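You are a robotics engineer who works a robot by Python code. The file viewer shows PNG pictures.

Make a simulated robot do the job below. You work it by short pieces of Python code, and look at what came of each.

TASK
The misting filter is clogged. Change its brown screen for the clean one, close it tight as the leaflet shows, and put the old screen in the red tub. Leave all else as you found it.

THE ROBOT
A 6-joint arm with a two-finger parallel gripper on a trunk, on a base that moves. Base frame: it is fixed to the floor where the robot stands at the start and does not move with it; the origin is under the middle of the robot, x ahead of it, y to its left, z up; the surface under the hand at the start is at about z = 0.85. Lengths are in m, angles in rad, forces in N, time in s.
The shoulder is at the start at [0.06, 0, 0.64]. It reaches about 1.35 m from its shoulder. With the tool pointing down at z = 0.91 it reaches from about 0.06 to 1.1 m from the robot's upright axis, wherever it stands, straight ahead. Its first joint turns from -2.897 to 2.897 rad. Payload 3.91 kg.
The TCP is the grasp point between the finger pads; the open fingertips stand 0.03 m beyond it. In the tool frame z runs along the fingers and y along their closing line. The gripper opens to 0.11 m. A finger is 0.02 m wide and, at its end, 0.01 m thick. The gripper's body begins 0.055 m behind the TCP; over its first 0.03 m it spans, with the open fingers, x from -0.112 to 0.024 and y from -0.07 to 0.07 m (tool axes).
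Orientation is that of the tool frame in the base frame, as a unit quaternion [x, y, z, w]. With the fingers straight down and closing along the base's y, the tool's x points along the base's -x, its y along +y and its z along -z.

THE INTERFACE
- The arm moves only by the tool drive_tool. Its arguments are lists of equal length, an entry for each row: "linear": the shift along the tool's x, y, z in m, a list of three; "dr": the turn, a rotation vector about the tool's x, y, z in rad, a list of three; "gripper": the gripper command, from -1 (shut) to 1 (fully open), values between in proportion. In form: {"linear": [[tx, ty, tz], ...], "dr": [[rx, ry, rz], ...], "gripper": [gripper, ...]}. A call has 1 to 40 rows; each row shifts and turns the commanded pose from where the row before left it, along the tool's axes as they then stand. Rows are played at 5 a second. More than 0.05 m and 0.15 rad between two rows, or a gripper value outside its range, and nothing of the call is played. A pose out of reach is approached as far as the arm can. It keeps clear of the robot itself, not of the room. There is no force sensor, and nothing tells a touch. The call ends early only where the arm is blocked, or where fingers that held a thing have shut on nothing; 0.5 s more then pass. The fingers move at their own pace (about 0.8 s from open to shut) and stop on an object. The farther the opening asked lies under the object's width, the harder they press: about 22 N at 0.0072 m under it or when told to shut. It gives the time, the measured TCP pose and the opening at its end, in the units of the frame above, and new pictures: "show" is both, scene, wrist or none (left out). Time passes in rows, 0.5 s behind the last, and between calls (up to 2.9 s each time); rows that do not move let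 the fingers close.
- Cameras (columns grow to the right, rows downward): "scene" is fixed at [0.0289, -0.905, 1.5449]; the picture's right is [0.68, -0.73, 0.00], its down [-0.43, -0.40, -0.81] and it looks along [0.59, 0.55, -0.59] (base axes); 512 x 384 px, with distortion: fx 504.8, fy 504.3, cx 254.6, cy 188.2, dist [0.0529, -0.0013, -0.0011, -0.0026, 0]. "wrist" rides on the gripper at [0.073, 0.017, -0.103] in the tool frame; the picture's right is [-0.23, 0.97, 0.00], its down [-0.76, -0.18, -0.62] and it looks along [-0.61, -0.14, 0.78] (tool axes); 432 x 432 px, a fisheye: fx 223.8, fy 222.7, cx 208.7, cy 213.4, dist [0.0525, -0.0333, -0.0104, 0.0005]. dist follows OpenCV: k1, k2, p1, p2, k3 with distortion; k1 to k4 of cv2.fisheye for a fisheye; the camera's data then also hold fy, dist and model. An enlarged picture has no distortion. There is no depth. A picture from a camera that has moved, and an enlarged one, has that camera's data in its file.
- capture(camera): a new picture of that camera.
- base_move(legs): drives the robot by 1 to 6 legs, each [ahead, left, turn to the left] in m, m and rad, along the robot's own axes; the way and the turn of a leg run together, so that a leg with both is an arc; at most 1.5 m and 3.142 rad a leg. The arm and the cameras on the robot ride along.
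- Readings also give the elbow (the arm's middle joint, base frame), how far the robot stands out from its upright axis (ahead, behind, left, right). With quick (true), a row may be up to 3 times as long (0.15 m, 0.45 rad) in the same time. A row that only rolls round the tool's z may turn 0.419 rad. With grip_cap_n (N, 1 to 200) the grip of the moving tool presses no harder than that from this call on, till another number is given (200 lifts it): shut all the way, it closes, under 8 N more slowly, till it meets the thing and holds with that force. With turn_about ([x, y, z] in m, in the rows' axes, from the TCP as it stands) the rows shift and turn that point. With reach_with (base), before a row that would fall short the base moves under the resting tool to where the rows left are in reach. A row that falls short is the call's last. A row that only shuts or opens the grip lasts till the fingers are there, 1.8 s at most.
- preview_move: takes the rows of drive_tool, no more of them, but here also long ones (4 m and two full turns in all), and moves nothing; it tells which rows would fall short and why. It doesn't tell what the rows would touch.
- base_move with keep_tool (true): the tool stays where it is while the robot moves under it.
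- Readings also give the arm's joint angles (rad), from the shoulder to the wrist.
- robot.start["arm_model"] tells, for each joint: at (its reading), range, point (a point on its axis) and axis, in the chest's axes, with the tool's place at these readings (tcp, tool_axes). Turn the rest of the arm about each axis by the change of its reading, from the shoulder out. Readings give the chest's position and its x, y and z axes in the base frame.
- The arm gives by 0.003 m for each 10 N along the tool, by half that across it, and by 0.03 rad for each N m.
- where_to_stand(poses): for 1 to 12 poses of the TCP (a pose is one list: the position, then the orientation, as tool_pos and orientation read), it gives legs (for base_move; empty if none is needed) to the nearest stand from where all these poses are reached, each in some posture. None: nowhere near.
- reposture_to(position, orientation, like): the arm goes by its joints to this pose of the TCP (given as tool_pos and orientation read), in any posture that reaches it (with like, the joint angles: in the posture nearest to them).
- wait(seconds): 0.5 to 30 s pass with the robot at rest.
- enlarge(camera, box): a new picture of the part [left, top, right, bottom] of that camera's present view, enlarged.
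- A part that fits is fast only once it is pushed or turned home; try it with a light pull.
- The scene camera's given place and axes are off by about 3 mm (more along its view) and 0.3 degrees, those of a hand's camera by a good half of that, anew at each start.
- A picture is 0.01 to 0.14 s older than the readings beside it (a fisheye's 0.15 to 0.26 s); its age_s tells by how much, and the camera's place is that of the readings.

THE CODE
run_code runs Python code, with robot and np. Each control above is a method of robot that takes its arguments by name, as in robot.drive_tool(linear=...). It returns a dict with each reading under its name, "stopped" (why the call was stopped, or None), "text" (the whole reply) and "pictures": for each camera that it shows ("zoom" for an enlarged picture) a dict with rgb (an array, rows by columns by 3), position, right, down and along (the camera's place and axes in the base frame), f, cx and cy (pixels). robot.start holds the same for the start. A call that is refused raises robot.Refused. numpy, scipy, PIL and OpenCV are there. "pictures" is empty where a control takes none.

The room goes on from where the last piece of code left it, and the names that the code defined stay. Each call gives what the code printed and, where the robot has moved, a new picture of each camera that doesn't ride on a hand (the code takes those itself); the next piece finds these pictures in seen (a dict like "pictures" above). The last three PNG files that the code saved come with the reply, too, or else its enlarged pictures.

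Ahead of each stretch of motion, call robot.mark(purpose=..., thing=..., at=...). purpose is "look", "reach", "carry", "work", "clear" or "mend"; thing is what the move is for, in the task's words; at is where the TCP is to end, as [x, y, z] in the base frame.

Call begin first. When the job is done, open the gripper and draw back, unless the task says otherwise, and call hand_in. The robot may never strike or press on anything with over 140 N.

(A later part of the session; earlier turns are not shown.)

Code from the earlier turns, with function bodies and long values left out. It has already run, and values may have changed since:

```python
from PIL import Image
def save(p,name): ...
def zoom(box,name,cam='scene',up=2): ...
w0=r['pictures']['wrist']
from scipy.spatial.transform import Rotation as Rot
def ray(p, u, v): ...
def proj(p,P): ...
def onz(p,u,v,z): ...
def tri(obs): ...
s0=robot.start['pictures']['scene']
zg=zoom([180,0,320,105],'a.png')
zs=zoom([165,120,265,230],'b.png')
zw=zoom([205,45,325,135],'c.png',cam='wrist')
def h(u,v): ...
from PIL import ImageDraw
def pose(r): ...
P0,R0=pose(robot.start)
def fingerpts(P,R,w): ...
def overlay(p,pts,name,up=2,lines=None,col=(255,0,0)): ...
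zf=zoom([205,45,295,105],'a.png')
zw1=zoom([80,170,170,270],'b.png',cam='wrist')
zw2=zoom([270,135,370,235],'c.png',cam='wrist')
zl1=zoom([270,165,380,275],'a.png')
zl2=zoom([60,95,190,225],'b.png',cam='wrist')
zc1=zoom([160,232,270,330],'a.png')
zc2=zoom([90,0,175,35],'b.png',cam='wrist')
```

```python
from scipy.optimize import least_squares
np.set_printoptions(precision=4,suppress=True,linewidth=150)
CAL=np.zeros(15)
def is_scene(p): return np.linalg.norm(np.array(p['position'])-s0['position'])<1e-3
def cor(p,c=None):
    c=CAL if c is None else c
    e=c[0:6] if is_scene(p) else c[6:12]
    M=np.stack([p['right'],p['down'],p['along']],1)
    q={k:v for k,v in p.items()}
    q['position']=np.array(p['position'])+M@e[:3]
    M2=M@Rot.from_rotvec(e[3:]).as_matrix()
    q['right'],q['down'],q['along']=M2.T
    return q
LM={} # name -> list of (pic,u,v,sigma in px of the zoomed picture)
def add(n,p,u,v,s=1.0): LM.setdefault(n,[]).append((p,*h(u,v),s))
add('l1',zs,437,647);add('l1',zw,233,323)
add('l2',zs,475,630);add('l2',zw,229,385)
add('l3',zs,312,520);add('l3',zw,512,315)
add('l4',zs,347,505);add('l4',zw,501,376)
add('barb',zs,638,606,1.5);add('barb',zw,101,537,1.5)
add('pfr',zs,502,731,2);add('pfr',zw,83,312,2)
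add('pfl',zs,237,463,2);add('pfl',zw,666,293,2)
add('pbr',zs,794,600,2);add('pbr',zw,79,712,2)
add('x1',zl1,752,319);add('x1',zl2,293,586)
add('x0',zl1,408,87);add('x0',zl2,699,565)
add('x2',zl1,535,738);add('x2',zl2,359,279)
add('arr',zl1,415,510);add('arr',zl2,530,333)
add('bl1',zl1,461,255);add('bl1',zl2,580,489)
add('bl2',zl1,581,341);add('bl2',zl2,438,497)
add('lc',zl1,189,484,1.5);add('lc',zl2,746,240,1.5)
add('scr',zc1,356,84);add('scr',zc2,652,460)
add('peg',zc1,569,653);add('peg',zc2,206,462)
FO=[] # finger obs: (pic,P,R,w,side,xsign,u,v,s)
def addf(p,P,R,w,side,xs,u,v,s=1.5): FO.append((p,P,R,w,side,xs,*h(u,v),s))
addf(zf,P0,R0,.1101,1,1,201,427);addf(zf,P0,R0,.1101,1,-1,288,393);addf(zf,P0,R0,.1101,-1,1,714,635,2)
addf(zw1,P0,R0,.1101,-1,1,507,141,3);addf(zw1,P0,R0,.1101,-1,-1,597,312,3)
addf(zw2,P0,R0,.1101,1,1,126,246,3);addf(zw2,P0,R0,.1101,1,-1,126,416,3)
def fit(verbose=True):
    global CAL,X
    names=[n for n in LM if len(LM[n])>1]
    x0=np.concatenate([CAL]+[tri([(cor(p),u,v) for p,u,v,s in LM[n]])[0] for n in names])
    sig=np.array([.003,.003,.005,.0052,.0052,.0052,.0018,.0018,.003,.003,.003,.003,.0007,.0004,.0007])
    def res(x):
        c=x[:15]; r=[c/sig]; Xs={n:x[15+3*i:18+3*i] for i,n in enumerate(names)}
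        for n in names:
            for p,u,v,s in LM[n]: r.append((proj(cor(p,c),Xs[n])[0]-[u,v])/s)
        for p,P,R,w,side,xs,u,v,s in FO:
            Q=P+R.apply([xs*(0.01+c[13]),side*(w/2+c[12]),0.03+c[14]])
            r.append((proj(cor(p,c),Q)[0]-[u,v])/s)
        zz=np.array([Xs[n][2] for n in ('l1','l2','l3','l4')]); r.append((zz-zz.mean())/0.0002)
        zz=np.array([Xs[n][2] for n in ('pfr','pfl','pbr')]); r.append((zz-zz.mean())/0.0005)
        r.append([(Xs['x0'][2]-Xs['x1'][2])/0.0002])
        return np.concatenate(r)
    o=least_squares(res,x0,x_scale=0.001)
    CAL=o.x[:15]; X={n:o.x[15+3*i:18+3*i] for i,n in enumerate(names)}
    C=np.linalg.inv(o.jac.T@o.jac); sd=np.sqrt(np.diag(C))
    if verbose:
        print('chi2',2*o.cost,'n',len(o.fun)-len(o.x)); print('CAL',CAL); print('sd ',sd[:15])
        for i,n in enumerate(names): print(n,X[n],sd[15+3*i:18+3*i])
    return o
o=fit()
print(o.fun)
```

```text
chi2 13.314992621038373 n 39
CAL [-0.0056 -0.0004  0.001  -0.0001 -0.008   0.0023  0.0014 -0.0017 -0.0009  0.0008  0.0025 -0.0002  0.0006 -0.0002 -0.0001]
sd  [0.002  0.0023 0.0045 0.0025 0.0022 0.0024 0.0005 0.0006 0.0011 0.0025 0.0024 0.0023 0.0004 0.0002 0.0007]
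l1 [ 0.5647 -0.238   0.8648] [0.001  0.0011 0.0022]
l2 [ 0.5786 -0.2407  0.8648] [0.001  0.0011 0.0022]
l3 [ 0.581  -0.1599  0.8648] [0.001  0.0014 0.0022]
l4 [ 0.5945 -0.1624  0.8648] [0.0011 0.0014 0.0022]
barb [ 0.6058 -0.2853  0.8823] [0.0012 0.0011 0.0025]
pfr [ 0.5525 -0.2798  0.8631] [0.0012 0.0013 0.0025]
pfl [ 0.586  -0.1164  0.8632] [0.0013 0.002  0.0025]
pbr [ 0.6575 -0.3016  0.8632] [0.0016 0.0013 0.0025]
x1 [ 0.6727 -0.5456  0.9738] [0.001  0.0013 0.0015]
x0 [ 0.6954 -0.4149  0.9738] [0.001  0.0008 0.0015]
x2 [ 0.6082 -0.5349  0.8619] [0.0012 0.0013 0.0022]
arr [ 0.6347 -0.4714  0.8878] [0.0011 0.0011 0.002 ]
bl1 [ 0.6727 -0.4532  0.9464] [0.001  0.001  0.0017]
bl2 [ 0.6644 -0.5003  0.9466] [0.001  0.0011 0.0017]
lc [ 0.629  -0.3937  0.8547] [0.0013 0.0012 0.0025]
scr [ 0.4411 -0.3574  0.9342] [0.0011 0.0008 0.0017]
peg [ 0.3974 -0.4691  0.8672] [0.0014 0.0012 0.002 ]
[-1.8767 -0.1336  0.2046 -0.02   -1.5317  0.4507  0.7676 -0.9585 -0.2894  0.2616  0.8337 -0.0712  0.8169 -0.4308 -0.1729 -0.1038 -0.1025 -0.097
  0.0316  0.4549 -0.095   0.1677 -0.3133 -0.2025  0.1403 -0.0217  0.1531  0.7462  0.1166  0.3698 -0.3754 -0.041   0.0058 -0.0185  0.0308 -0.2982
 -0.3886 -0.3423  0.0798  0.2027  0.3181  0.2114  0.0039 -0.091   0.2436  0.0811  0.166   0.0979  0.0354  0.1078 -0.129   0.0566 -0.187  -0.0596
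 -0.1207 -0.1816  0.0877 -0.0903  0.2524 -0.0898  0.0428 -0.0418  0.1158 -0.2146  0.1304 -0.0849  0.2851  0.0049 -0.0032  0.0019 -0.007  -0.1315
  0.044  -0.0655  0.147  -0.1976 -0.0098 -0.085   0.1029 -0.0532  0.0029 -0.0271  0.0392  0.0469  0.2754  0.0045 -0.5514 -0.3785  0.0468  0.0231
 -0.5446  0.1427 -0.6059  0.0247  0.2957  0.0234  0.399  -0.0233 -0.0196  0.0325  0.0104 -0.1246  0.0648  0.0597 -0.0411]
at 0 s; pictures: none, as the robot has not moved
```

```python
def circ(c,r,n=73):
    t=np.linspace(0,2*np.pi,n); return np.array(c)+np.stack([r*np.cos(t),r*np.sin(t),0*t],1)
def sil(p,u,v,cxy):
    # horizontal distance of pixel ray from vertical axis
    p=cor(p); d=ray(p,*h(u,v))[:2]; d/=np.linalg.norm(d); o=np.array(cxy[:2])-p['position'][:2]
    return abs(d[0]*o[1]-d[1]*o[0])
def rim(p,u,v,c):
    return np.linalg.norm(onz(cor(p),*h(u,v),c[2])[:2]-np.array(c[:2]))
zn=zoom([172,150,257,214],'a.png')
zt=zoom([170,120,255,184],'b.png')
zw3=zoom([242,62,317,130],'c.png',cam='wrist')
print('nut top ctr',tri([(cor(zs),*h(496,343)),(cor(zw),*h(411,548))]))
print('bowl top ctr',tri([(cor(zs),*h(480,90)),(cor(zw),*h(520,615))]))
S=cor(s0)
for n,(u,v,z) in dict(tray1=(163,260,.87),tray2=(265,227,.87),tray3=(323,306,.87),tray4=(207,353,.87),tub1=(227,114,.9),tub2=(269,106,.9),tub3=(294,132,.9),tub4=(251,143,.9),tubb=(252,156,.852),tab1=(96,152,.852),tab2=(293,107,.852),tab3=(178,383,.852),leafBR=(463,376,.852)).items():
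    print(n,onz(S,u,v,z))
# leaflet plane
n=np.cross(X['x0']-X['x1'],X['x2']-X['x1']);n/=np.linalg.norm(n)
def onplane(p,u,v,n,Q):
    d=ray(p,u,v);o=p['position'];return o+d*((Q-o)@n)/(d@n)
print('leaf top left',onplane(S,344,101,n,X['x1']), n)
print('leaf support',onz(cor(zl2),*h(817,679),.852))
```

```text
nut top ctr (array([ 0.6208, -0.2083,  0.9361]), [np.float64(0.001268758329747562), np.float64(0.0012687583297476717)])
bowl top ctr (array([ 0.6207, -0.2094,  1.0264]), [np.float64(0.0008884001712078437), np.float64(0.0008884001712077572)])
tray1 [ 0.4111 -0.2926  0.87  ]
tray2 [ 0.6137 -0.3698  0.87  ]
tray3 [ 0.5274 -0.5829  0.87  ]
tray4 [ 0.3285 -0.5071  0.87  ]
tub1 [0.8668 0.0006 0.9   ]
tub2 [ 0.9794 -0.0515  0.9   ]
tub3 [ 0.9145 -0.1958  0.9   ]
tub4 [ 0.8005 -0.1525  0.9   ]
tubb [ 0.8132 -0.1431  0.852 ]
tab1 [0.5539 0.1644 0.852 ]
tab2 [ 1.094  -0.0455  0.852 ]
tab3 [ 0.2712 -0.5037  0.852 ]
leafBR [ 0.577 -0.812  0.852]
leaf top left [ 0.7764 -0.4225  1.1125] [-0.8505  0.1477  0.5047]
leaf support [ 0.8189 -0.4266  0.852 ]
at 0 s; pictures: a.png, b.png, c.png
```

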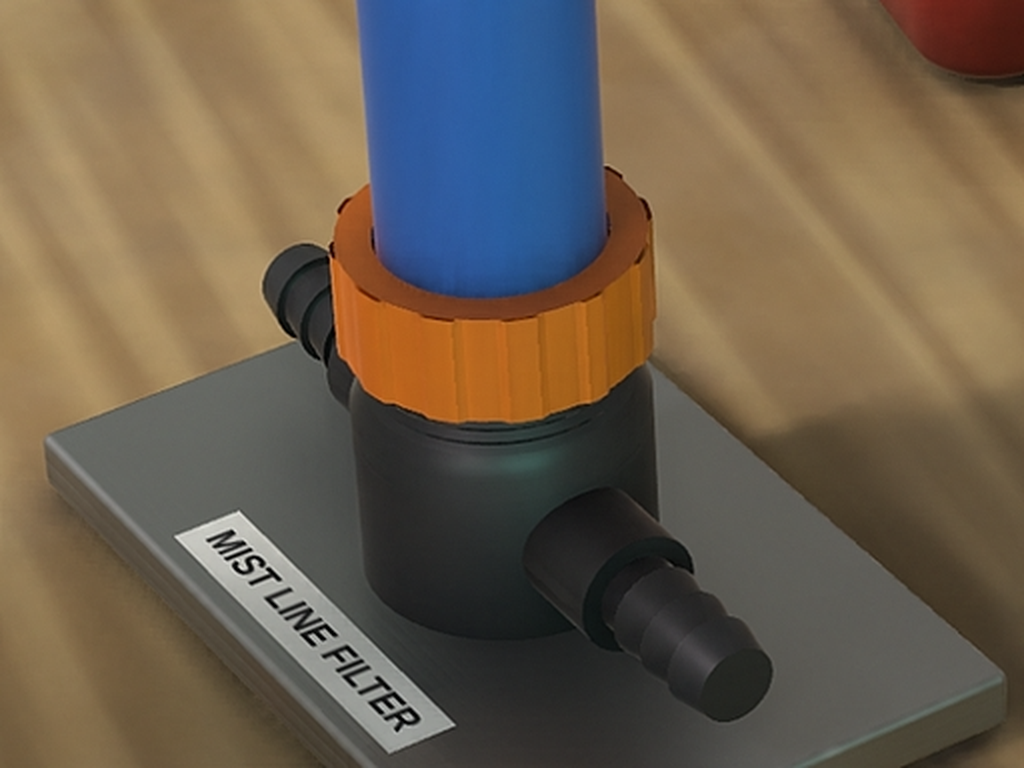

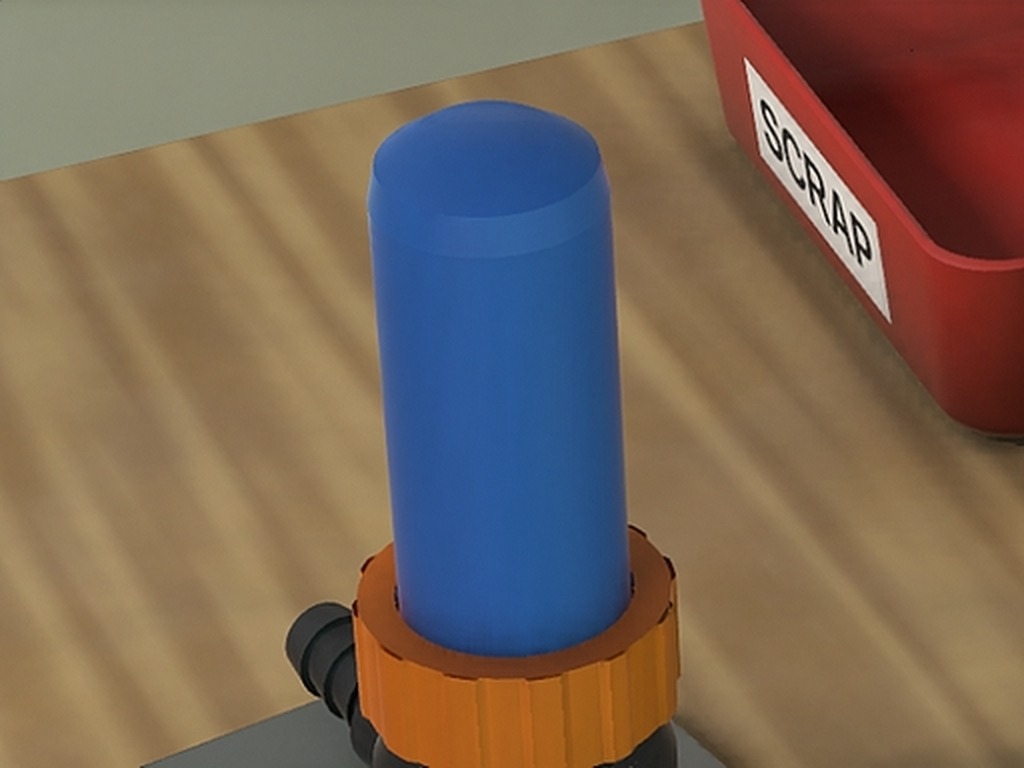

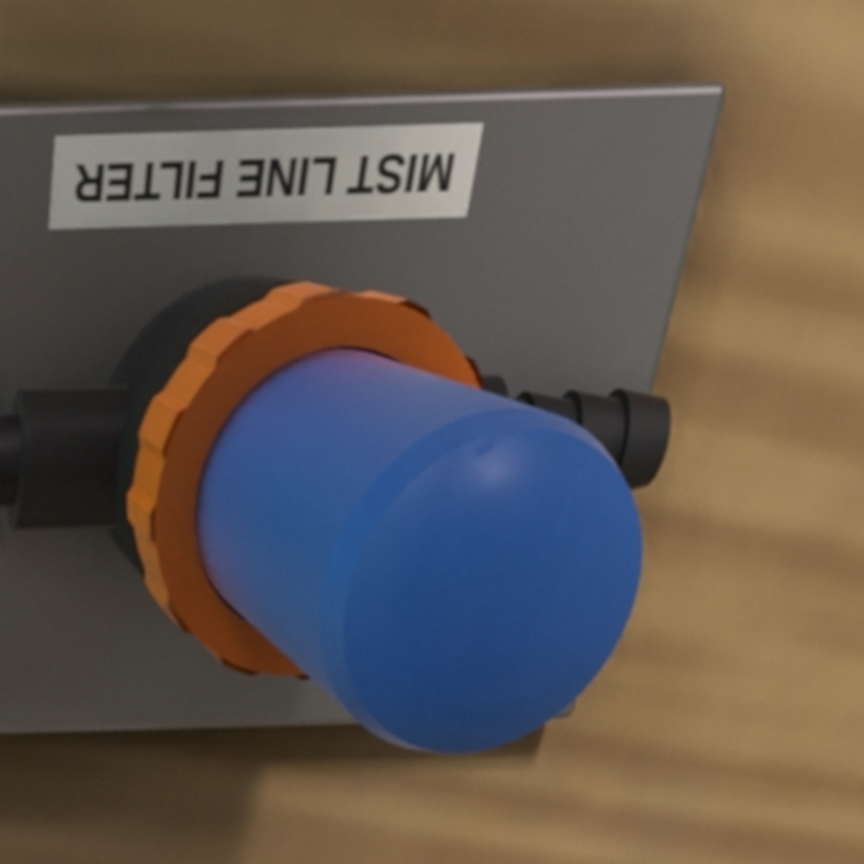

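```python
bowl_sil=[(zt,371,240),(zt,613,220),(zt,393,535),(zt,628,520),(zw3,430,372),(zw3,500,395),(zw3,255,630),(zw3,320,690)]
def fitcyl(sils,x0):
    o=least_squares(lambda x:[sil(p,u,v,x[:2])-x[2] for p,u,v in sils],x0,x_scale=.001); return o.x,o.fun
x,f=fitcyl(bowl_sil,[.6207,-.209,.021]); print(x,f); AX=x[:2].copy()
print('nut r',sil(zn,329,262,AX),sil(zn,653,225,AX),'body r',sil(zn,357,500,AX),sil(zn,657,480,AX))
def zat(p,u,v,c,r,near=True):
    p=cor(p); d=ray(p,*h(u,v)); o=p['position']; e=o[:2]-np.array(c[:2])
    a=d[:2]@d[:2]; b=2*e@d[:2]; cc=e@e-r*r; t=(-b+(-1 if near else 1)*np.sqrt(max(b*b-4*a*cc,0)))/(2*a); return (o+t*d)[2]
print('nut top',zat(zn,492,320,AX,.0282),'nut bottom',zat(zn,492,422,AX,.0282),'inner',zat(zn,492,298,AX,.0217),'body bottom',zat(zn,505,638,AX,.0275))
print('bowl shoulder',zat(zt,492,257,AX,x[2]),zat(zt,490,217,AX,.0193),'apex<',zat(zt,486,125,AX,0))
L=[circ([*AX,.9368],.0285),circ([*AX,.9145],.0285),circ([*AX,1.019],x[2]),circ([*AX,.9368],.0217)]
overlay(cor(zn),None,'a.png',lines=L);overlay(cor(zw3),None,'b.png',lines=L)
print('screen r',sil(zc1,297,95,X['scr']),sil(zc1,416,85,X['scr']),'bottom',sil(zc1,323,325,X['scr']),sil(zc1,436,320,X['scr']),zat(zc1,380,375,X['scr'],.012))
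```

```text
[ 0.6215 -0.2097  0.021 ] [-0.0001  0.0001  0.0001 -0.0001  0.     -0.     -0.      0.    ]
nut r 0.02962697482608484 0.02902112438527671 body r 0.028234563064964524 0.027511138865706386
nut top 0.936148953036193 nut bottom 0.9140053902738609 inner 0.9364076952190035 body bottom 0.8646454674259897
bowl shoulder 1.0181923467835579 1.025040523462286 apex< 1.031920826538478
screen r 0.013442500545175984 0.013608299032667082 bottom 0.013467846871543565 0.013357450012478178 0.8521436205334373
at 0 s; pictures: a.png, b.png
```

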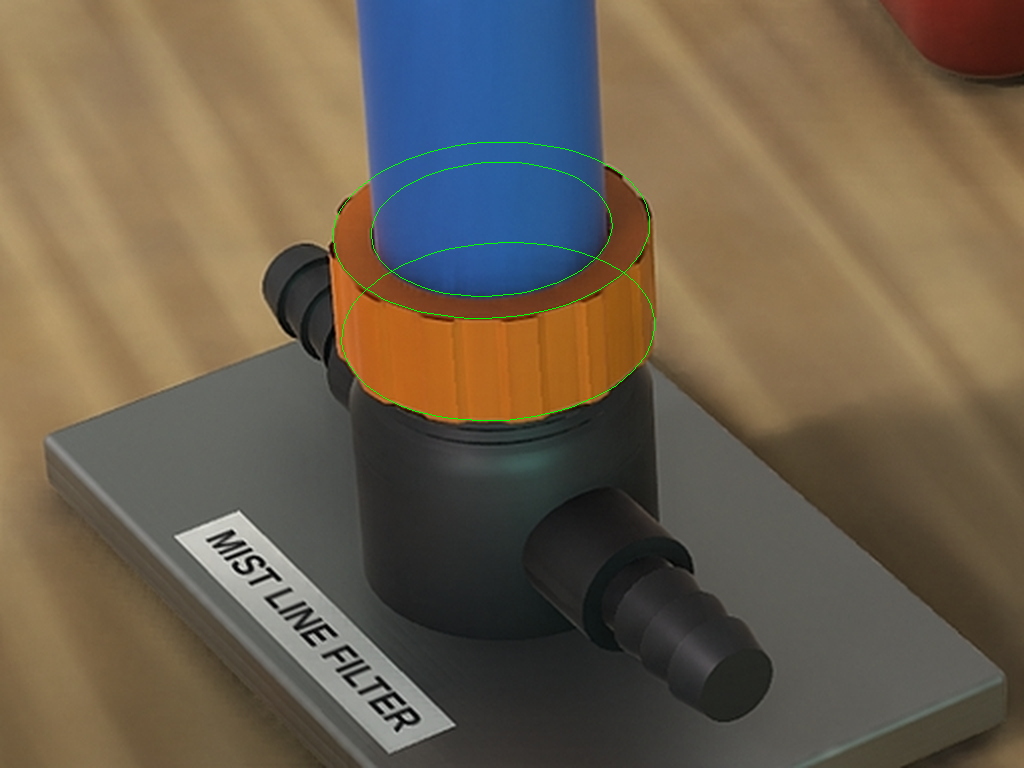

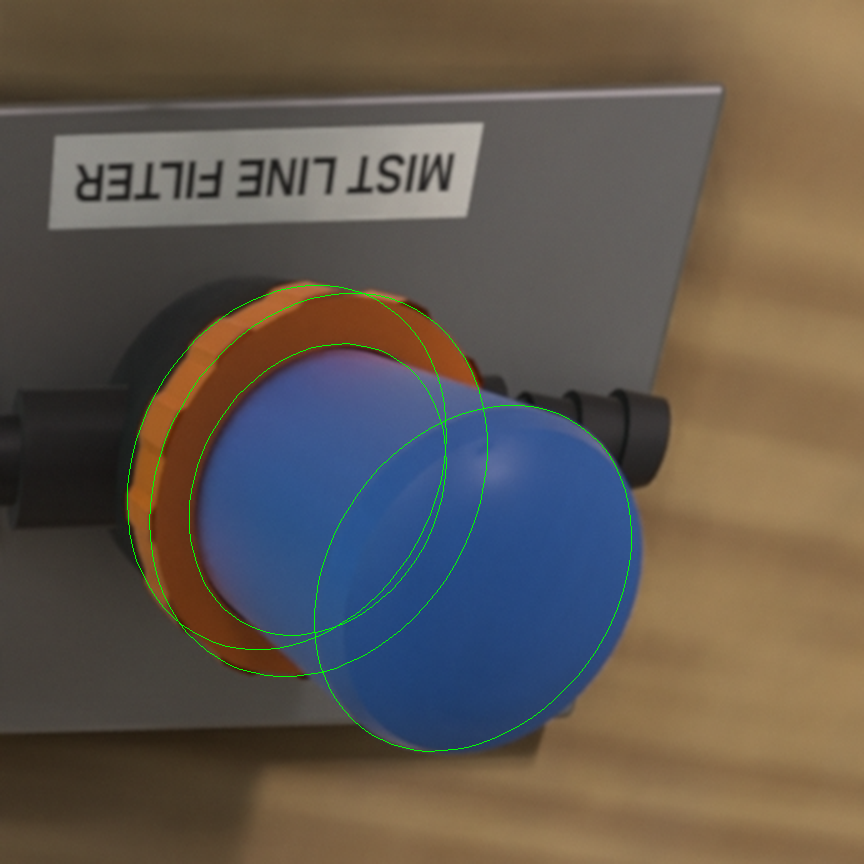

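```python
G=cor(zg)
def tool_on(p,u,v,P,R,axis,val):
    d=R.inv().apply(ray(p,*h(u,v))); o=R.inv().apply(p['position']-P); return o+d*(val-o[axis])/d[axis]
print('rail bottom front-right',tool_on(G,604,367,P0,R0,2,-.055),'front-left',tool_on(G,260,256,P0,R0,2,-.055))
print('rail top',tool_on(G,604,277,P0,R0,1,-.059),'rail top back',tool_on(G,741,229,P0,R0,1,-.059))
print('teal top',tool_on(G,605,150,P0,R0,1,-.058))
for uv in [(170,179),(246,105),(82,70),(160,8)]: print('cam',tool_on(G,*uv,P0,R0,1,.019))
for y in (-.045,-.03,-.02):
  for uv in [(748,235),(846,65),(790,0)]: print('copper',tool_on(G,*uv,P0,R0,1,y))
AM=robot.start['arm_model']; CH=np.array(robot.start['chest position']); CA=np.array(robot.start['chest axes']).T
def fk(q):
    R=np.eye(3); t=np.zeros(3); pts=[]
    for i in range(7):
        a=np.array(AM['axis'][i]); p=np.array(AM['point'][i]); pts.append(CH+CA@(R@p+t))
        if np.linalg.norm(a)<.5: continue
        Ri=Rot.from_rotvec(a/np.linalg.norm(a)*(q[i]-AM['at'][i])).as_matrix()
        t=t+R@(p-Ri@p); R=R@Ri
    return CH+CA@(R@np.array(AM['tcp'])+t),Rot.from_matrix(CA@R@np.array(AM['tool_axes']).T),np.array(pts)
def ik(P,R,q0):
    def f(x):
        p,r,_=fk(np.insert(x,2,0)); return np.concatenate([p-P,0.3*(r*R.inv()).as_rotvec()])
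    o=least_squares(f,np.delete(q0,2)); return np.insert(o.x,2,0),np.linalg.norm(o.fun)
print(fk(np.array(AM['at']))[0],fk(np.array(AM['at']))[1].as_quat())
def Rtool(psi,th):
    # wrist leans toward azimuth psi by th (deg); tool -x points to azimuth psi
    return Rot.from_euler('z',psi,degrees=True)*Rot.from_euler('y',th,degrees=True)*Rot.from_quat([0,1,0,0])
AX=np.array([.622,-.209]); GP=np.array([0.001,0,0.019])
for seq in (range(360,165,-15),range(360,520,15)):
    q=np.array(AM['at'])
    for psi in seq:
        R=Rtool(psi,36); P=np.array([*AX,.927])-R.apply(GP); q,e=ik(P,R,q); print(psi,q,round(e,4),fk(q)[2][5],fk(q)[2][3])
```

```text
rail bottom front-right [ 0.021  -0.0535 -0.055 ] front-left [ 0.0237  0.0538 -0.055 ]
rail top [ 0.0272 -0.059  -0.078 ] rail top back [-0.0176 -0.059  -0.0771]
teal top [ 0.026  -0.058  -0.1046]
cam [ 0.0801  0.019  -0.0944]
cam [ 0.0571  0.019  -0.1049]
cam [ 0.1021  0.019  -0.1223]
cam [ 0.0798  0.019  -0.1302]
copper [-0.0366 -0.045  -0.0677]
copper [-0.0695 -0.045  -0.0986]
copper [-0.0487 -0.045  -0.1173]
copper [-0.0544 -0.03   -0.0598]
copper [-0.0881 -0.03   -0.0915]
copper [-0.0668 -0.03   -0.1108]
copper [-0.0662 -0.02   -0.0545]
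copper [-0.1006 -0.02   -0.0868]
copper [-0.0789 -0.02   -0.1064]
[ 0.623  -0.3146  1.1935] [ 0.      1.     -0.0001  0.0011]
360 [ 0.2923  0.2378  0.      1.5947 -0.1807  1.9118 -0.2998] 0.0 [ 0.7545 -0.209   1.1076] [ 0.2369 -0.0533  1.2045]
345 [ 0.339   0.2484  0.      1.5804 -0.0486  1.9394 -0.08  ] 0.0 [ 0.75   -0.2433  1.1076] [ 0.2398 -0.0635  1.2025]
330 [0.3863 0.2467 0.     1.5827 0.0862 1.9349 0.1421] 0.0 [ 0.7367 -0.2753  1.1076] [ 0.2357 -0.0716  1.2028]
315 [0.4325 0.2326 0.     1.6015 0.2163 1.8986 0.3602] 0.0 [ 0.7157 -0.3027  1.1076] [ 0.225  -0.0763  1.2054]
300 [0.4758 0.2069 0.     1.6355 0.3354 1.833  0.5697] 0.0 [ 0.6882 -0.3238  1.1076] [ 0.2086 -0.0767  1.2099]
285 [0.5144 0.1708 0.     1.6822 0.4397 1.7419 0.7691] 0.0 [ 0.6563 -0.337   1.1076] [ 0.1875 -0.0721  1.2156]
270 [0.5461 0.1258 0.     1.7383 0.5273 1.6292 0.9605] 0.0 [ 0.622  -0.3415  1.1076] [ 0.1629 -0.0626  1.2216]
255 [0.5684 0.074  0.     1.8002 0.5966 1.4983 1.1487] 0.0 [ 0.5877 -0.337   1.1076] [ 0.1359 -0.0485  1.227 ]
240 [0.5786 0.0179 0.     1.864  0.645  1.3521 1.3411] 0.0 [ 0.5557 -0.3238  1.1076] [ 0.1077 -0.0312  1.2311]
225 [ 0.5738 -0.0393  0.      1.9255  0.6663  1.1936  1.5484] 0.0 [ 0.5283 -0.3027  1.1076] [ 0.0793 -0.0126  1.2334]
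210 [ 0.5517 -0.0938  0.      1.9807  0.6486  1.0273  1.7862] 0.0 [ 0.5072 -0.2752  1.1076] [0.052  0.0048 1.2338]
195 [ 0.5109 -0.1407  0.      2.0255  0.5704  0.863   2.0785] 0.0 [ 0.494  -0.2433  1.1076] [0.0275 0.0181 1.2327]
180 [ 0.4528 -0.1749  0.      2.0567  0.3998  0.7216  2.4594] 0.0 [ 0.4895 -0.209   1.1076] [0.0083 0.0251 1.231 ]
360 [ 0.2923  0.2378  0.      1.5947 -0.1807  1.9118 -0.2998] 0.0 [ 0.7545 -0.209   1.1076] [ 0.2369 -0.0533  1.2045]
375 [ 0.2479  0.2153  0.      1.6246 -0.3033  1.8541 -0.512 ] 0.0 [ 0.75   -0.1747  1.1076] [ 0.2267 -0.0423  1.2085]
390 [ 0.2078  0.1819  0.      1.6681 -0.412   1.7698 -0.7142] 0.0 [ 0.7368 -0.1428  1.1076] [ 0.2096 -0.0316  1.2139]
405 [ 0.174   0.1392  0.      1.7219 -0.5045  1.6627 -0.9074] 0.0 [ 0.7157 -0.1153  1.1076] [ 0.1862 -0.0223  1.2199]
420 [ 0.1488  0.0891  0.      1.7826 -0.5791  1.5366 -1.0958] 0.0 [ 0.6883 -0.0943  1.1076] [ 0.1578 -0.0148  1.2256]
435 [ 0.1349  0.034   0.      1.8463 -0.6339  1.3944 -1.2861] 0.0 [ 0.6563 -0.081   1.1076] [ 0.1258 -0.0091  1.2301]
450 [ 0.1351 -0.0233  0.      1.9089 -0.6637  1.2391 -1.4879] 0.0 [ 0.622  -0.0765  1.1076] [ 0.0922 -0.0045  1.233 ]
465 [ 0.1522 -0.079   0.      1.9662 -0.6587  1.0743 -1.7151] 0.0 [ 0.5877 -0.081   1.1076] [ 0.0594 -0.      1.2338]
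480 [ 0.1877 -0.1285  0.      2.0143 -0.6004  0.9079 -1.989 ] 0.0 [ 0.5558 -0.0943  1.1076] [0.0305 0.0055 1.2331]
495 [ 0.2412 -0.1668  0.      2.0496 -0.4591  0.757  -2.3414] 0.0 [ 0.5283 -0.1153  1.1076] [0.0088 0.0125 1.2315]
510 [ 0.3088 -0.189   0.      2.0693 -0.2074  0.6545 -2.8015] 0.0 [ 0.5072 -0.1427  1.1076] [-0.0028  0.0199  1.2302]
at 0 s; pictures: none, as the robot has not moved
```

```python
CMD=[P0.copy(),R0,1.0]
def gw(w): return float(np.clip(w/0.055-1,-1,1))
def rows_from(poses,start=None):
    P,R=(CMD[0],CMD[1]) if start is None else start
    lin=[];dr=[];g=[]
    for p,r,gg in poses:
        lin.append(R.inv().apply(p-P).tolist()); dr.append((R.inv()*r).as_rotvec().tolist()); g.append(float(gg)); P,R=p,r
    return dict(linear=lin,dr=dr,gripper=g)
TH=37
def nutpose(psi,z,ax=None,th=None,back=0):
    ax=AX if ax is None else ax; R=Rtool(psi,TH if th is None else th)
    return np.array([ax[0],ax[1],z])-R.apply(GP+[0,0,back]),R
ps=[(*nutpose(280,1.05,back=.05,th=20),1),(*nutpose(190,.927,back=.06),1)]+[(*nutpose(a,.927),1) for a in range(190,511,10)]
r=robot.preview_move(**rows_from(ps)); print(r['text'])
```

```text
every row is in reach
at 0 s; pictures: scene
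```

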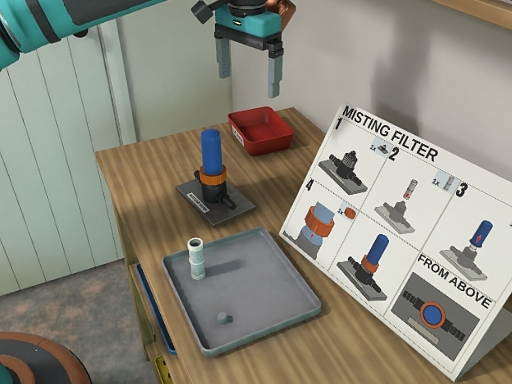

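```python
from scipy.spatial import cKDTree
def boxpts(lo,hi,st=.004):
    g=[np.linspace(a,b,max(2,int((b-a)/st)+1)) for a,b in zip(lo,hi)]
    P=np.stack(np.meshgrid(*g,indexing='ij'),-1).reshape(-1,3)
    return P[np.any(np.isclose(P,lo)|np.isclose(P,hi),1)]
CAMM=np.array([[-0.23,0.97,0],[-0.76,-0.18,-0.62],[-0.61,-0.14,0.78]])
HB=dict(body=boxpts([-.024,-.07,-.105],[.024,.07,-.055]),cam=boxpts([-.018,-.018,-.035],[.018,.018,.002])@CAMM+[.073,.017,-.103],
  copper=boxpts([-.115,-.045,-.125],[-.02,.045,-.055],.008),wrist=boxpts([-.05,-.05,-.25],[.05,.05,-.105],.01))
def hand(w):
    d=dict(HB); d['fing']=np.vstack([boxpts([-.01,w/2,-.055],[.01,w/2+.014,.03]),boxpts([-.01,-w/2-.014,-.055],[.01,-w/2,.03])]); return d
def dcyl(P,c,r,z0,z1):
    a=np.linalg.norm(P[:,:2]-np.array(c[:2]),axis=1)-r; b=np.maximum(z0-P[:,2],P[:,2]-z1)
    return np.where((a>0)&(b>0),np.hypot(a,b),np.maximum(a,b))
def quad(a,b,c,n=60):
    s,t=np.meshgrid(np.linspace(0,1,n),np.linspace(0,1,n)); a,b,c=map(np.array,(a,b,c)); return a+s.reshape(-1,1)*(b-a)+t.reshape(-1,1)*(c-a)
LEAF=cKDTree(np.vstack([quad([.629,-.394,.853],[.776,-.4225,1.115],[.556,-.812,.853]),quad([.819,-.427,.853],[.776,-.4225,1.115],[.746,-.845,.853])]))
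TUB=cKDTree(quad([.8005,-.1525,.903],[.8668,.0006,.903],[.9145,-.1958,.903],30))
tc=[[.4111,-.2926,.872],[.6137,-.3698,.872],[.5274,-.5829,.872],[.3285,-.5071,.872]]
TRAY=cKDTree(np.vstack([np.linspace(tc[i],tc[(i+1)%4],80) for i in range(4)]))
OB=dict(bowl=lambda P:dcyl(P,AX,.021,.9,1.032),screen=lambda P:dcyl(P,X['scr'],.0135,.85,.935),fbody=lambda P:dcyl(P,AX,.028,.85,.906),barbs=lambda P:dcyl(P,AX,.08,.85,.895),
  leaf=lambda P:LEAF.query(P)[0],tub=lambda P:TUB.query(P)[0],tray=lambda P:TRAY.query(P)[0],table=lambda P:P[:,2]-.854,wall=lambda P:(np.array([1.094,-.045])-P[:,:2])@[.92,-.39])
def clear(poses,lim=.05):
    out={}
    for i,(p,r,g) in enumerate(poses):
        for hn,H in hand((g+1)*.055).items():
            W=p+r.apply(H)
            for on,f in OB.items():
                d=f(W).min()
                if d<out.get(on,(lim,))[0]: out[on]=(round(float(d),4),hn,i)
    return out
def timed(f,vmax=.04,wmax=.135,ramp=3,N=400):
    # f(s)->(P,R,g); sample into rows with a soft start and stop
    S=np.linspace(0,1,N+1); Q=[f(s) for s in S]
    c=np.concatenate([[0],np.cumsum([max(np.linalg.norm(b[0]-a[0])/vmax,(a[1].inv()*b[1]).magnitude()/wmax,1e-9) for a,b in zip(Q[:-1],Q[1:])])])
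    n=2
    while True:
        v=np.minimum(1,np.minimum(np.arange(n)+.7,np.arange(n)[::-1]+.7)/ramp)
        if v.sum()>=c[-1]: break
        n+=1
    return [f(s) for s in np.interp(np.cumsum(v)/v.sum()*c[-1],c,S)]
def bez(pts,s):
    pts=[np.array(p,float) for p in pts]
    while len(pts)>1: pts=[a+(b-a)*s for a,b in zip(pts[:-1],pts[1:])]
    return pts[0]
PSI0=182
Ppre,Rpre=nutpose(PSI0,.927,back=.045)
def f(s):
    return bez([P0,[.6,-.23,1.17],Ppre-Rpre.apply([0,0,.07]),Ppre],s),Rtool(360+(PSI0-360)*s,TH*s),1.0
app=timed(f); print(len(app),clear(app))
print(clear([(*nutpose(a,.927),gw(.058)) for a in range(180,511,10)]))
print(robot.preview_move(**rows_from(app))['text'])
for i,a in enumerate(app): print(i,a[0],a[1].magnitude(),(a[1]*R0.inv()).as_rotvec())
```

```text
27 {'bowl': (-0.0006, 'fing', 17)}
{'bowl': (0.0052, 'body', 0), 'fbody': (0.0057, 'fing', 33), 'barbs': (0.0166, 'fing', 33), 'tray': (0.0452, 'copper', 5), 'leaf': (0.0273, 'copper', 12), 'tub': (0.0427, 'copper', 18)}
every row is in reach
0 [ 0.626  -0.3128  1.1898] 3.1354179212791657 [-0.0019  0.0042 -0.0297]
1 [ 0.6241 -0.307   1.188 ] 3.120447260990458 [-0.001   0.0193 -0.1018]
2 [ 0.6208 -0.2984  1.1845] 3.0968636295527534 [ 0.0027  0.043  -0.2164]
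3 [ 0.6169 -0.2893  1.1796] 3.0711877533557415 [ 0.01    0.0691 -0.3436]
4 [ 0.6128 -0.2809  1.1738] 3.046374336220162 [ 0.0206  0.0946 -0.4706]
5 [ 0.6086 -0.2731  1.1671] 3.022735541482444 [ 0.0347  0.1193 -0.5975]
6 [ 0.6044 -0.2658  1.1596] 3.000576548035421 [ 0.0521  0.143  -0.7242]
7 [ 0.6001 -0.2591  1.1514] 2.980193450942395 [ 0.0729  0.1654 -0.8506]
8 [ 0.5959 -0.253   1.1426] 2.9618710458358004 [ 0.0971  0.1863 -0.9767]
9 [ 0.5918 -0.2474  1.1332] 2.945880507624387 [ 0.1246  0.2055 -1.1025]
10 [ 0.5878 -0.2422  1.1234] 2.932476991430177 [ 0.1555  0.2226 -1.2277]
11 [ 0.584  -0.2375  1.1131] 2.921897201230474 [ 0.1898  0.2375 -1.3525]
12 [ 0.5805 -0.2333  1.1026] 2.9143569878170905 [ 0.2274  0.2498 -1.4767]
13 [ 0.5774 -0.2295  1.0919] 2.9100490506802403 [ 0.2684  0.2593 -1.6002]
14 [ 0.5746 -0.2262  1.081 ] 2.909140826587305 [ 0.3126  0.2655 -1.7229]
15 [ 0.5722 -0.2232  1.0701] 2.9117726495366174 [ 0.3602  0.2682 -1.8448]
16 [ 0.5703 -0.2206  1.0592] 2.918056261525965 [ 0.4111  0.267  -1.9656]
17 [ 0.569  -0.2183  1.0484] 2.928073741023312 [ 0.4652  0.2615 -2.0854]
18 [ 0.5682 -0.2164  1.0377] 2.9418768968576385 [ 0.5225  0.2512 -2.2038]
19 [ 0.5681 -0.2148  1.0274] 2.9594871509931666 [ 0.583   0.2358 -2.3209]
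20 [ 0.5687 -0.2134  1.0174] 2.980895906511766 [ 0.6465  0.2146 -2.4362]
21 [ 0.5701 -0.2124  1.0078] 3.006065369677584 [ 0.7131  0.1871 -2.5497]
22 [ 0.5723 -0.2115  0.9988] 3.0349297697656823 [ 0.7825  0.1527 -2.6611]
23 [ 0.5753 -0.2109  0.9903] 3.0673968996042418 [ 0.8547  0.1108 -2.7699]
24 [ 0.5789 -0.2106  0.9833] 3.099601533169104 [ 0.9218  0.066  -2.8654]
25 [ 0.5815 -0.2104  0.9791] 3.1212823930618674 [ 0.9651  0.0341 -2.9243]
26 [ 0.5827 -0.2104  0.9775] 3.1305171373254557 [ 0.9831  0.0201 -2.9482]
at 0 s; pictures: scene
```

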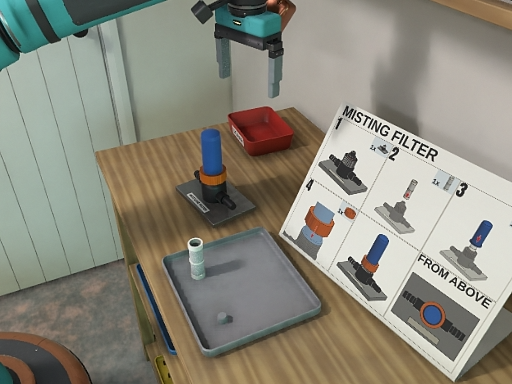

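```python
def sm(s): s=np.clip(s,0,1); return s*s*(3-2*s)
def fapp(s):
    G0=P0+R0.apply(GP); k=1-(1-min(s/.7,1))**2
    back=(G0[2]-.927)*(1-s)+.045*s
    p,r=nutpose(360+(PSI0-360)*s,.927,ax=G0[:2]+(AX-G0[:2])*k,th=TH*s,back=back)
    return p,r,1.0
A1=timed(lambda s:fapp(.38*s)); A2=timed(lambda s:fapp(.38+.62*s))
print(len(A1),len(A2),clear(A1+A2))
LOG=[]
def go(poses,**kw):
    global last
    for i in range(0,len(poses),40):
        ch=poses[i:i+40]
        last=robot.drive_tool(**rows_from(ch),**kw); CMD[:]=[ch[-1][0].copy(),ch[-1][1],ch[-1][2]]
        P,R=pose(last); LOG.append((CMD[0].copy(),CMD[1],P,R,last['grip_width']))
        print('t',last['time_s'],'stop',last['stopped'],'P',P,'err',P-CMD[0],'rot',(R*CMD[1].inv()).as_rotvec(),'w',last['grip_width'],'q',last['joint angles'])
        if last['stopped']: print(last['text']); break
    return last
if clear(A1+A2)['bowl'][0]>.015:
    robot.mark(purpose='reach',thing='orange ring nut of the filter',at=nutpose(PSI0,.927)[0].tolist())
    r1=go(A1,show='wrist'); print(r1['text'])
    w1=r1['pictures']['wrist']; overlay(cor(w1),list(X.values()),'a.png')
```

```text
12 18 {'bowl': (0.0325, 'body', 29)}
t 3.8 stop None P [ 0.6396 -0.275   1.1115] err [-0.0009 -0.0008  0.0027] rot [-0.0031 -0.0044  0.0008] w 0.1101 q [0.492, 0.147, 0.0, 1.339, 0.159, 1.838, 0.714]
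time_s: 3.8
tool_pos: [0.6396, -0.275, 1.1115]
orientation: [0.552, 0.825, 0.068, -0.099]
grip_width: 0.1101
joint angles: [0.492, 0.147, 0.0, 1.339, 0.159, 1.838, 0.714]
elbow: [0.1777, -0.0629, 1.2224]
joints allow a turn about the tool's z of: [1.92, -3.316]
robot x, y, heading: [-0.0042, -0.0022, 0.002]
stands out: [0.741, 0.305, 0.305, 0.404]
chest position: [0.0622, -0.0009, 0.6385]
chest axes: [[1.0, 0.0, -0.0033], [0.0, 1.0, 0.0012], [0.0033, -0.0012, 1.0]]
at 4 s; pictures: scene, a.png
```

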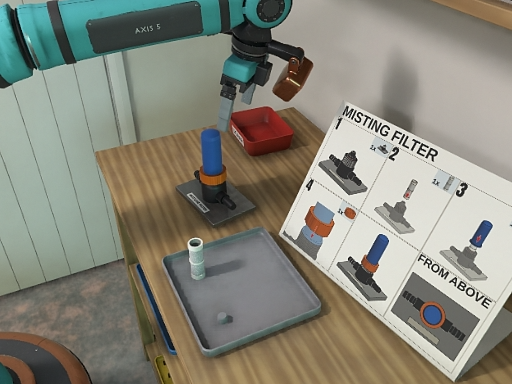

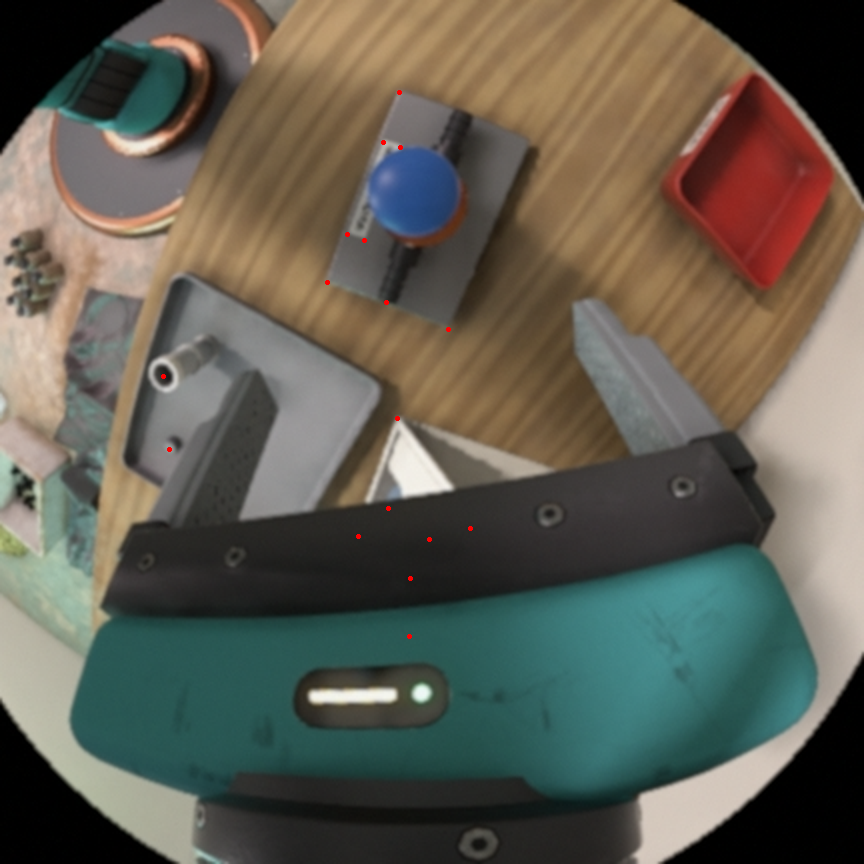

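```python
r=robot.capture(camera='wrist'); print(r['text'], r.keys())
w1=r['pictures']['wrist']
M0=np.stack([w0['right'],w0['down'],w0['along']],1)
print(w1['position'],r1['pictures']['wrist']['position'])
g1=zoom([205,0,335,135],'a.png')
v1=zoom([155,40,275,170],'b.png',cam='wrist')
v2=zoom([55,160,125,235],'c.png',cam='wrist')
```

```text
taken dict_keys(['stopped', 'text', 'taken', 'pictures'])
[ 0.6365 -0.2255  1.229 ] [ 0.6365 -0.2255  1.229 ]
at 4 s; pictures: a.png, b.png, c.png
```

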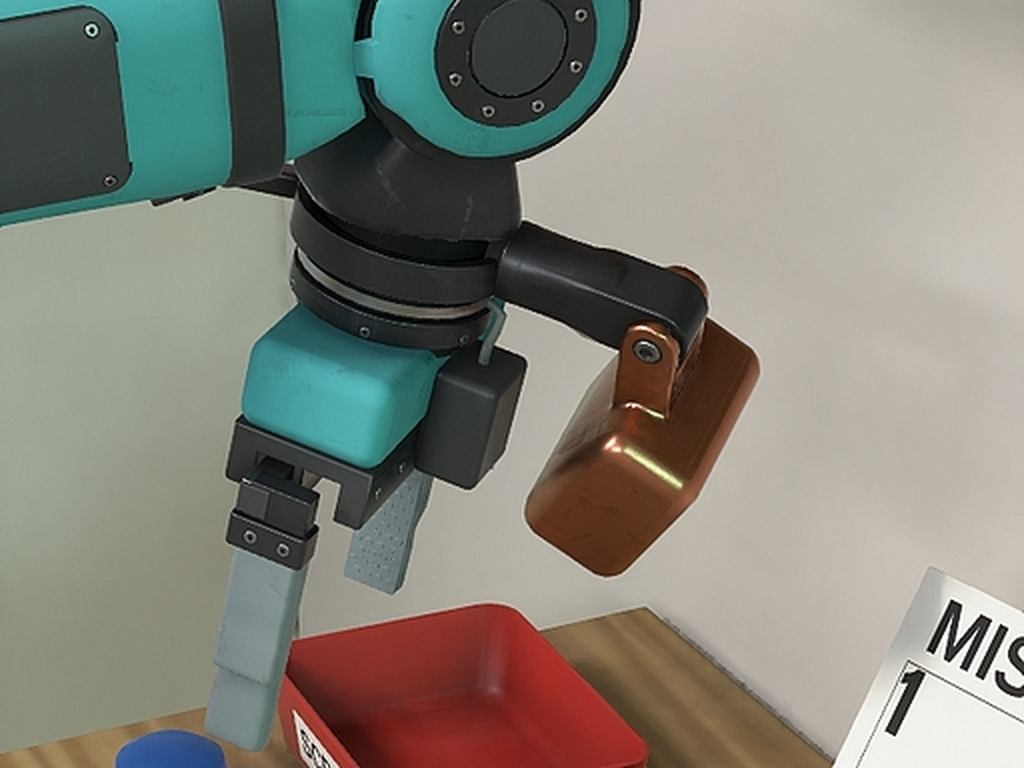

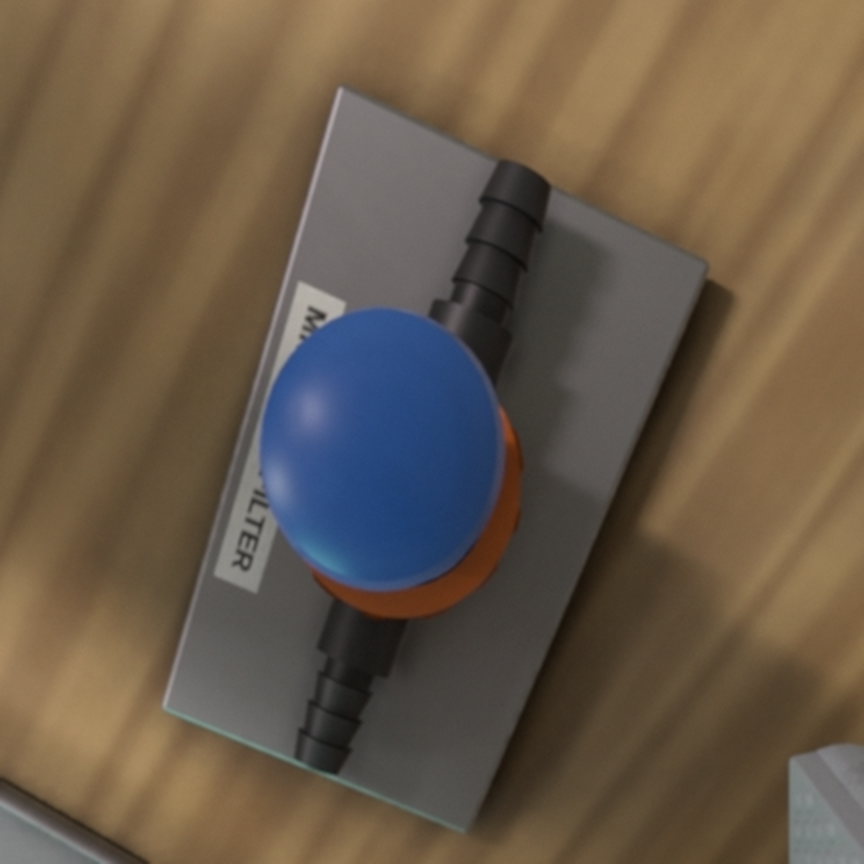

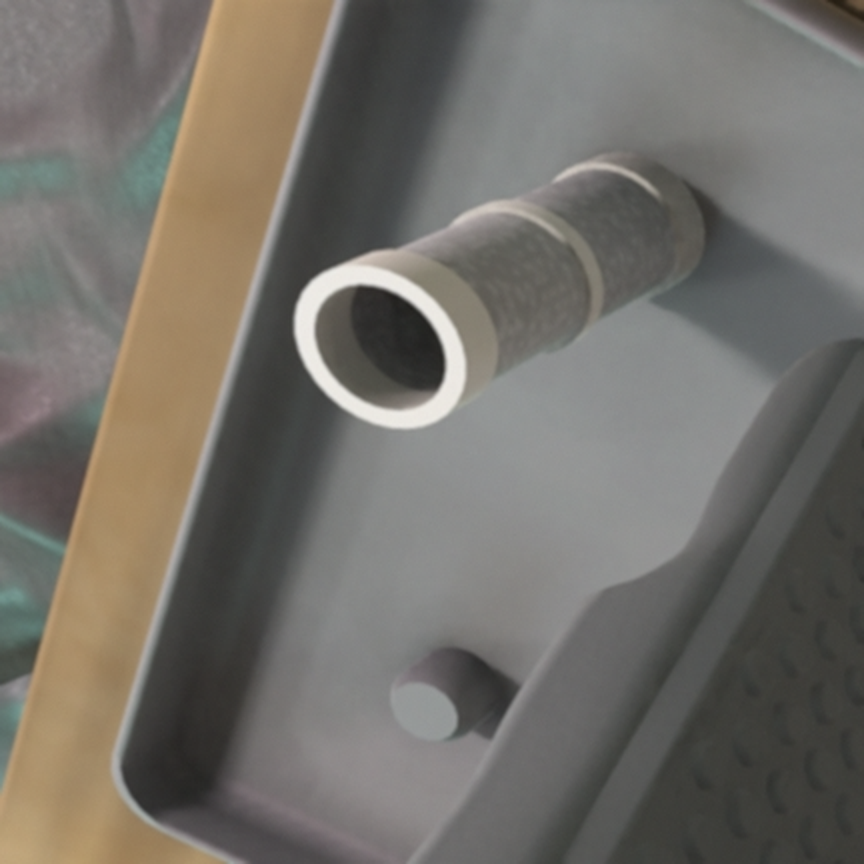

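```python
P1,R1=pose(r1)
add('l1',v1,215,575);add('l2',v1,257,593);add('l3',v1,299,281);add('l4',v1,346,301)
add('pfr',v1,165,708,2);add('pfl',v1,341,88,2);add('pbr',v1,466,830,2);add('barb',v1,317,768,2)
add('scr',v2,380,347);add('peg',v2,424,711)
addf(g1,P1,R1,.1101,1,1,344,575);addf(g1,P1,R1,.1101,1,-1,393,595)
POSES=[(w0['position'],P0,R0),(w1['position'],P1,R1)]
PE=np.zeros((0,6))
def pidx(p):
    if is_scene(p): return None
    for i,(c,P,R) in enumerate(POSES):
        if np.linalg.norm(c-p['position'])<1e-5: return i
    return None
def cor(p,c=None,pe=None):
    c=CAL if c is None else c; pe=PE if pe is None else pe
    e=c[0:6] if is_scene(p) else c[6:12]
    M=np.stack([p['right'],p['down'],p['along']],1)
    q={k:v for k,v in p.items()}
    pos=np.array(p['position'])+M@e[:3]; M2=M@Rot.from_rotvec(e[3:]).as_matrix()
    i=pidx(p)
    if i is not None and i<len(pe):
        D=Rot.from_rotvec(pe[i,3:]).as_matrix(); T=POSES[i][1]; pos=T+pe[i,:3]+D@(pos-T); M2=D@M2
    q['position']=pos; q['right'],q['down'],q['along']=M2.T
    return q
def fit(verbose=True,sp=.0005,sr=.002):
    global CAL,X,PE
    names=[n for n in LM if len(LM[n])>1]; K=len(POSES); b=15+6*K
    x0=np.concatenate([CAL,np.zeros(6*K)]+[tri([(cor(p),u,v) for p,u,v,s in LM[n]])[0] for n in names])
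    sig=np.array([.003,.003,.005,.0052,.0052,.0052,.0018,.0018,.003,.003,.003,.003,.0007,.0004,.0007]+([sp]*3+[sr]*3)*K)
    def res(x):
        c=x[:15]; pe=x[15:b].reshape(K,6); r=[x[:b]/sig]; Xs={n:x[b+3*i:b+3+3*i] for i,n in enumerate(names)}
        for n in names:
            for p,u,v,s in LM[n]: r.append((proj(cor(p,c,pe),Xs[n])[0]-[u,v])/(s*.6))
        for p,P,R,w,side,xs,u,v,s in FO:
            i=[k for k in range(K) if np.linalg.norm(POSES[k][1]-P)<1e-6][0]
            Q=P+pe[i,:3]+(Rot.from_rotvec(pe[i,3:])*R).apply([xs*(0.01+c[13]),side*(w/2+c[12]),0.03+c[14]])
            r.append((proj(cor(p,c,pe),Q)[0]-[u,v])/(s*.6))
        zz=np.array([Xs[n][2] for n in ('l1','l2','l3','l4')]); r.append((zz-zz.mean())/0.0002)
        zz=np.array([Xs[n][2] for n in ('pfr','pfl','pbr')]); r.append((zz-zz.mean())/0.0005)
        r.append([(Xs['x0'][2]-Xs['x1'][2])/0.0002])
        return np.concatenate(r)
    o=least_squares(res,x0,x_scale=0.001)
    CAL=o.x[:15]; PE=o.x[15:b].reshape(K,6); X={n:o.x[b+3*i:b+3+3*i] for i,n in enumerate(names)}
    C=np.linalg.inv(o.jac.T@o.jac); sd=np.sqrt(np.diag(C))
    if verbose:
        print('chi2',2*o.cost,'n',len(o.fun)-len(o.x)); print('CAL',CAL); print('sd ',sd[:15]); print(PE)
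        for i,n in enumerate(names): print(n,X[n],sd[b+3*i:b+3+3*i])
    return o
o=fit()
RIM=[(v1,261,455),(v1,382,309),(v1,504,445),(v1,382,591)]
for zz in (1.018,1.022):
  oo=least_squares(lambda x:[rim(p,u,v,[x[0],x[1],zz])-x[2] for p,u,v in RIM],[.62,-.21,.02]); print(oo.x,oo.fun)
print(fitcyl(bowl_sil,[.6207,-.209,.021]))
print('plate ctr',(X['pfl']+X['pbr'])/2)
G=cor(g1)
for y in (-.04,-.05):
  for uv in [(524,525),(608,578),(692,495),(612,440)]: print('copper near',tool_on(G,*uv,P1,R1,1,y))
  for uv in [(762,362),(705,315)]: print('copper far',tool_on(G,*uv,P1,R1,1,-y))
print('bracket',tool_on(G,708,300,P1,R1,1,.01))
for uv in [(224,476),(358,529)]: print('rail',tool_on(G,*uv,P1,R1,1,-.056))
```

```text
chi2 31.27997439491903 n 63
CAL [-0.0061 -0.0006  0.0018  0.0002 -0.0073  0.0036  0.0012 -0.002  -0.0006 -0.0008  0.0038  0.0026  0.0004 -0.0002 -0.0001]
sd  [0.0018 0.0019 0.004  0.0019 0.0019 0.0021 0.0004 0.0005 0.0009 0.002  0.002  0.0016 0.0003 0.0001 0.0007]
[[ 0.0004 -0.0001  0.0002  0.0008  0.0003  0.0008]
 [-0.0003 -0.     -0.0002 -0.0013 -0.0006  0.0008]]
l1 [ 0.566  -0.2369  0.8643] [0.0007 0.0007 0.0016]
l2 [ 0.5798 -0.2397  0.8643] [0.0007 0.0007 0.0016]
l3 [ 0.5822 -0.1587  0.8644] [0.0007 0.001  0.0016]
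l4 [ 0.5958 -0.1612  0.8643] [0.0007 0.001  0.0016]
barb [ 0.6068 -0.2848  0.8822] [0.0007 0.0007 0.0016]
pfr [ 0.5537 -0.2789  0.8626] [0.0008 0.0008 0.0017]
pfl [ 0.5872 -0.1154  0.8629] [0.0008 0.0012 0.0017]
pbr [ 0.6585 -0.3006  0.8628] [0.0009 0.0008 0.0017]
x1 [ 0.6735 -0.5451  0.9734] [0.0008 0.0012 0.0012]
x0 [ 0.6964 -0.4144  0.9734] [0.0007 0.0007 0.0012]
x2 [ 0.6092 -0.534   0.8611] [0.0009 0.0012 0.0016]
arr [ 0.6356 -0.4707  0.8872] [0.0008 0.001  0.0015]
bl1 [ 0.6736 -0.4527  0.946 ] [0.0008 0.0009 0.0013]
bl2 [ 0.6652 -0.4997  0.9461] [0.0008 0.001  0.0013]
lc [ 0.6301 -0.3928  0.854 ] [0.0009 0.0009 0.0018]
scr [ 0.442  -0.3564  0.9338] [0.001  0.0007 0.0012]
peg [ 0.3984 -0.468   0.8664] [0.0013 0.0011 0.0015]
[ 0.6225 -0.208   0.0208] [-0.0001  0.0001 -0.0001  0.0001]
[ 0.6228 -0.2083  0.0204] [-0.0001  0.0001 -0.0001  0.0001]
(array([ 0.6225, -0.2092,  0.0209]), array([-0.0002,  0.0001,  0.0001, -0.    ,  0.    , -0.    , -0.0001, -0.    ]))
plate ctr [ 0.6229 -0.208   0.8628]
copper near [-0.0677 -0.04   -0.0689]
copper near [-0.0972 -0.04   -0.0626]
copper near [-0.114  -0.04   -0.0987]
copper near [-0.0864 -0.04   -0.1059]
copper far [-0.1102  0.04   -0.1079]
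copper far [-0.0886  0.04   -0.1158]
copper near [-0.0699 -0.05   -0.0746]
copper near [-0.0989 -0.05   -0.0684]
copper near [-0.1155 -0.05   -0.1041]
copper near [-0.0883 -0.05   -0.1111]
copper far [-0.1088  0.05   -0.1032]
copper far [-0.0869  0.05   -0.1112]
bracket [-0.0931  0.01   -0.1344]
rail [ 0.0234 -0.056  -0.0554]
rail [-0.0218 -0.056  -0.0556]
at 4 s; pictures: none, as the robot has not moved
```

```python
AX=np.array([.6227,-.2082])
prof=np.array([[-.067,-.071],[-.099,-.063],[-.115,-.103],[-.096,-.137],[-.03,-.137]])
HB['copper']=np.array([[a[0],y,a[1]] for i in range(4) for a in np.linspace(prof[i],prof[i+1],10) for y in np.linspace(-1,1,19)*(.047 if i<2 else .015)])
def f2(s):
    p,r,g=fapp(.38+.62*s); return p,r,gw(.11-.02*sm((s-.5)*2))
A2=timed(f2); print(clear(A2))
r2=go(A2); P2,R2=pose(r2)
w2=robot.capture(camera='wrist')['pictures']['wrist']
def FL(): return [circ([*AX,.9362],.0285),circ([*AX,.914],.0285),circ([*AX,1.018],.021),circ([*AX,.9362],.0217)]
overlay(cor(w2),list(X.values()),'a.png',lines=FL())
g2=zoom([140,110,260,220],'b.png'); overlay(cor(g2),fingerpts(P2,R2,r2['grip_width']),'b.png',lines=FL())
```

```text
{'bowl': (0.0259, 'fing', 17), 'fbody': (0.0488, 'fing', 17)}
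t 7.9 stop None P [ 0.5819 -0.2092  0.9794] err [-0.0015  0.0004  0.0019] rot [ 0.0013 -0.004  -0.0007] w 0.09 q [0.494, -0.234, 0.0, 2.04, 0.44, 0.803, 2.391]
at 8 s; pictures: scene, a.png, b.png
```

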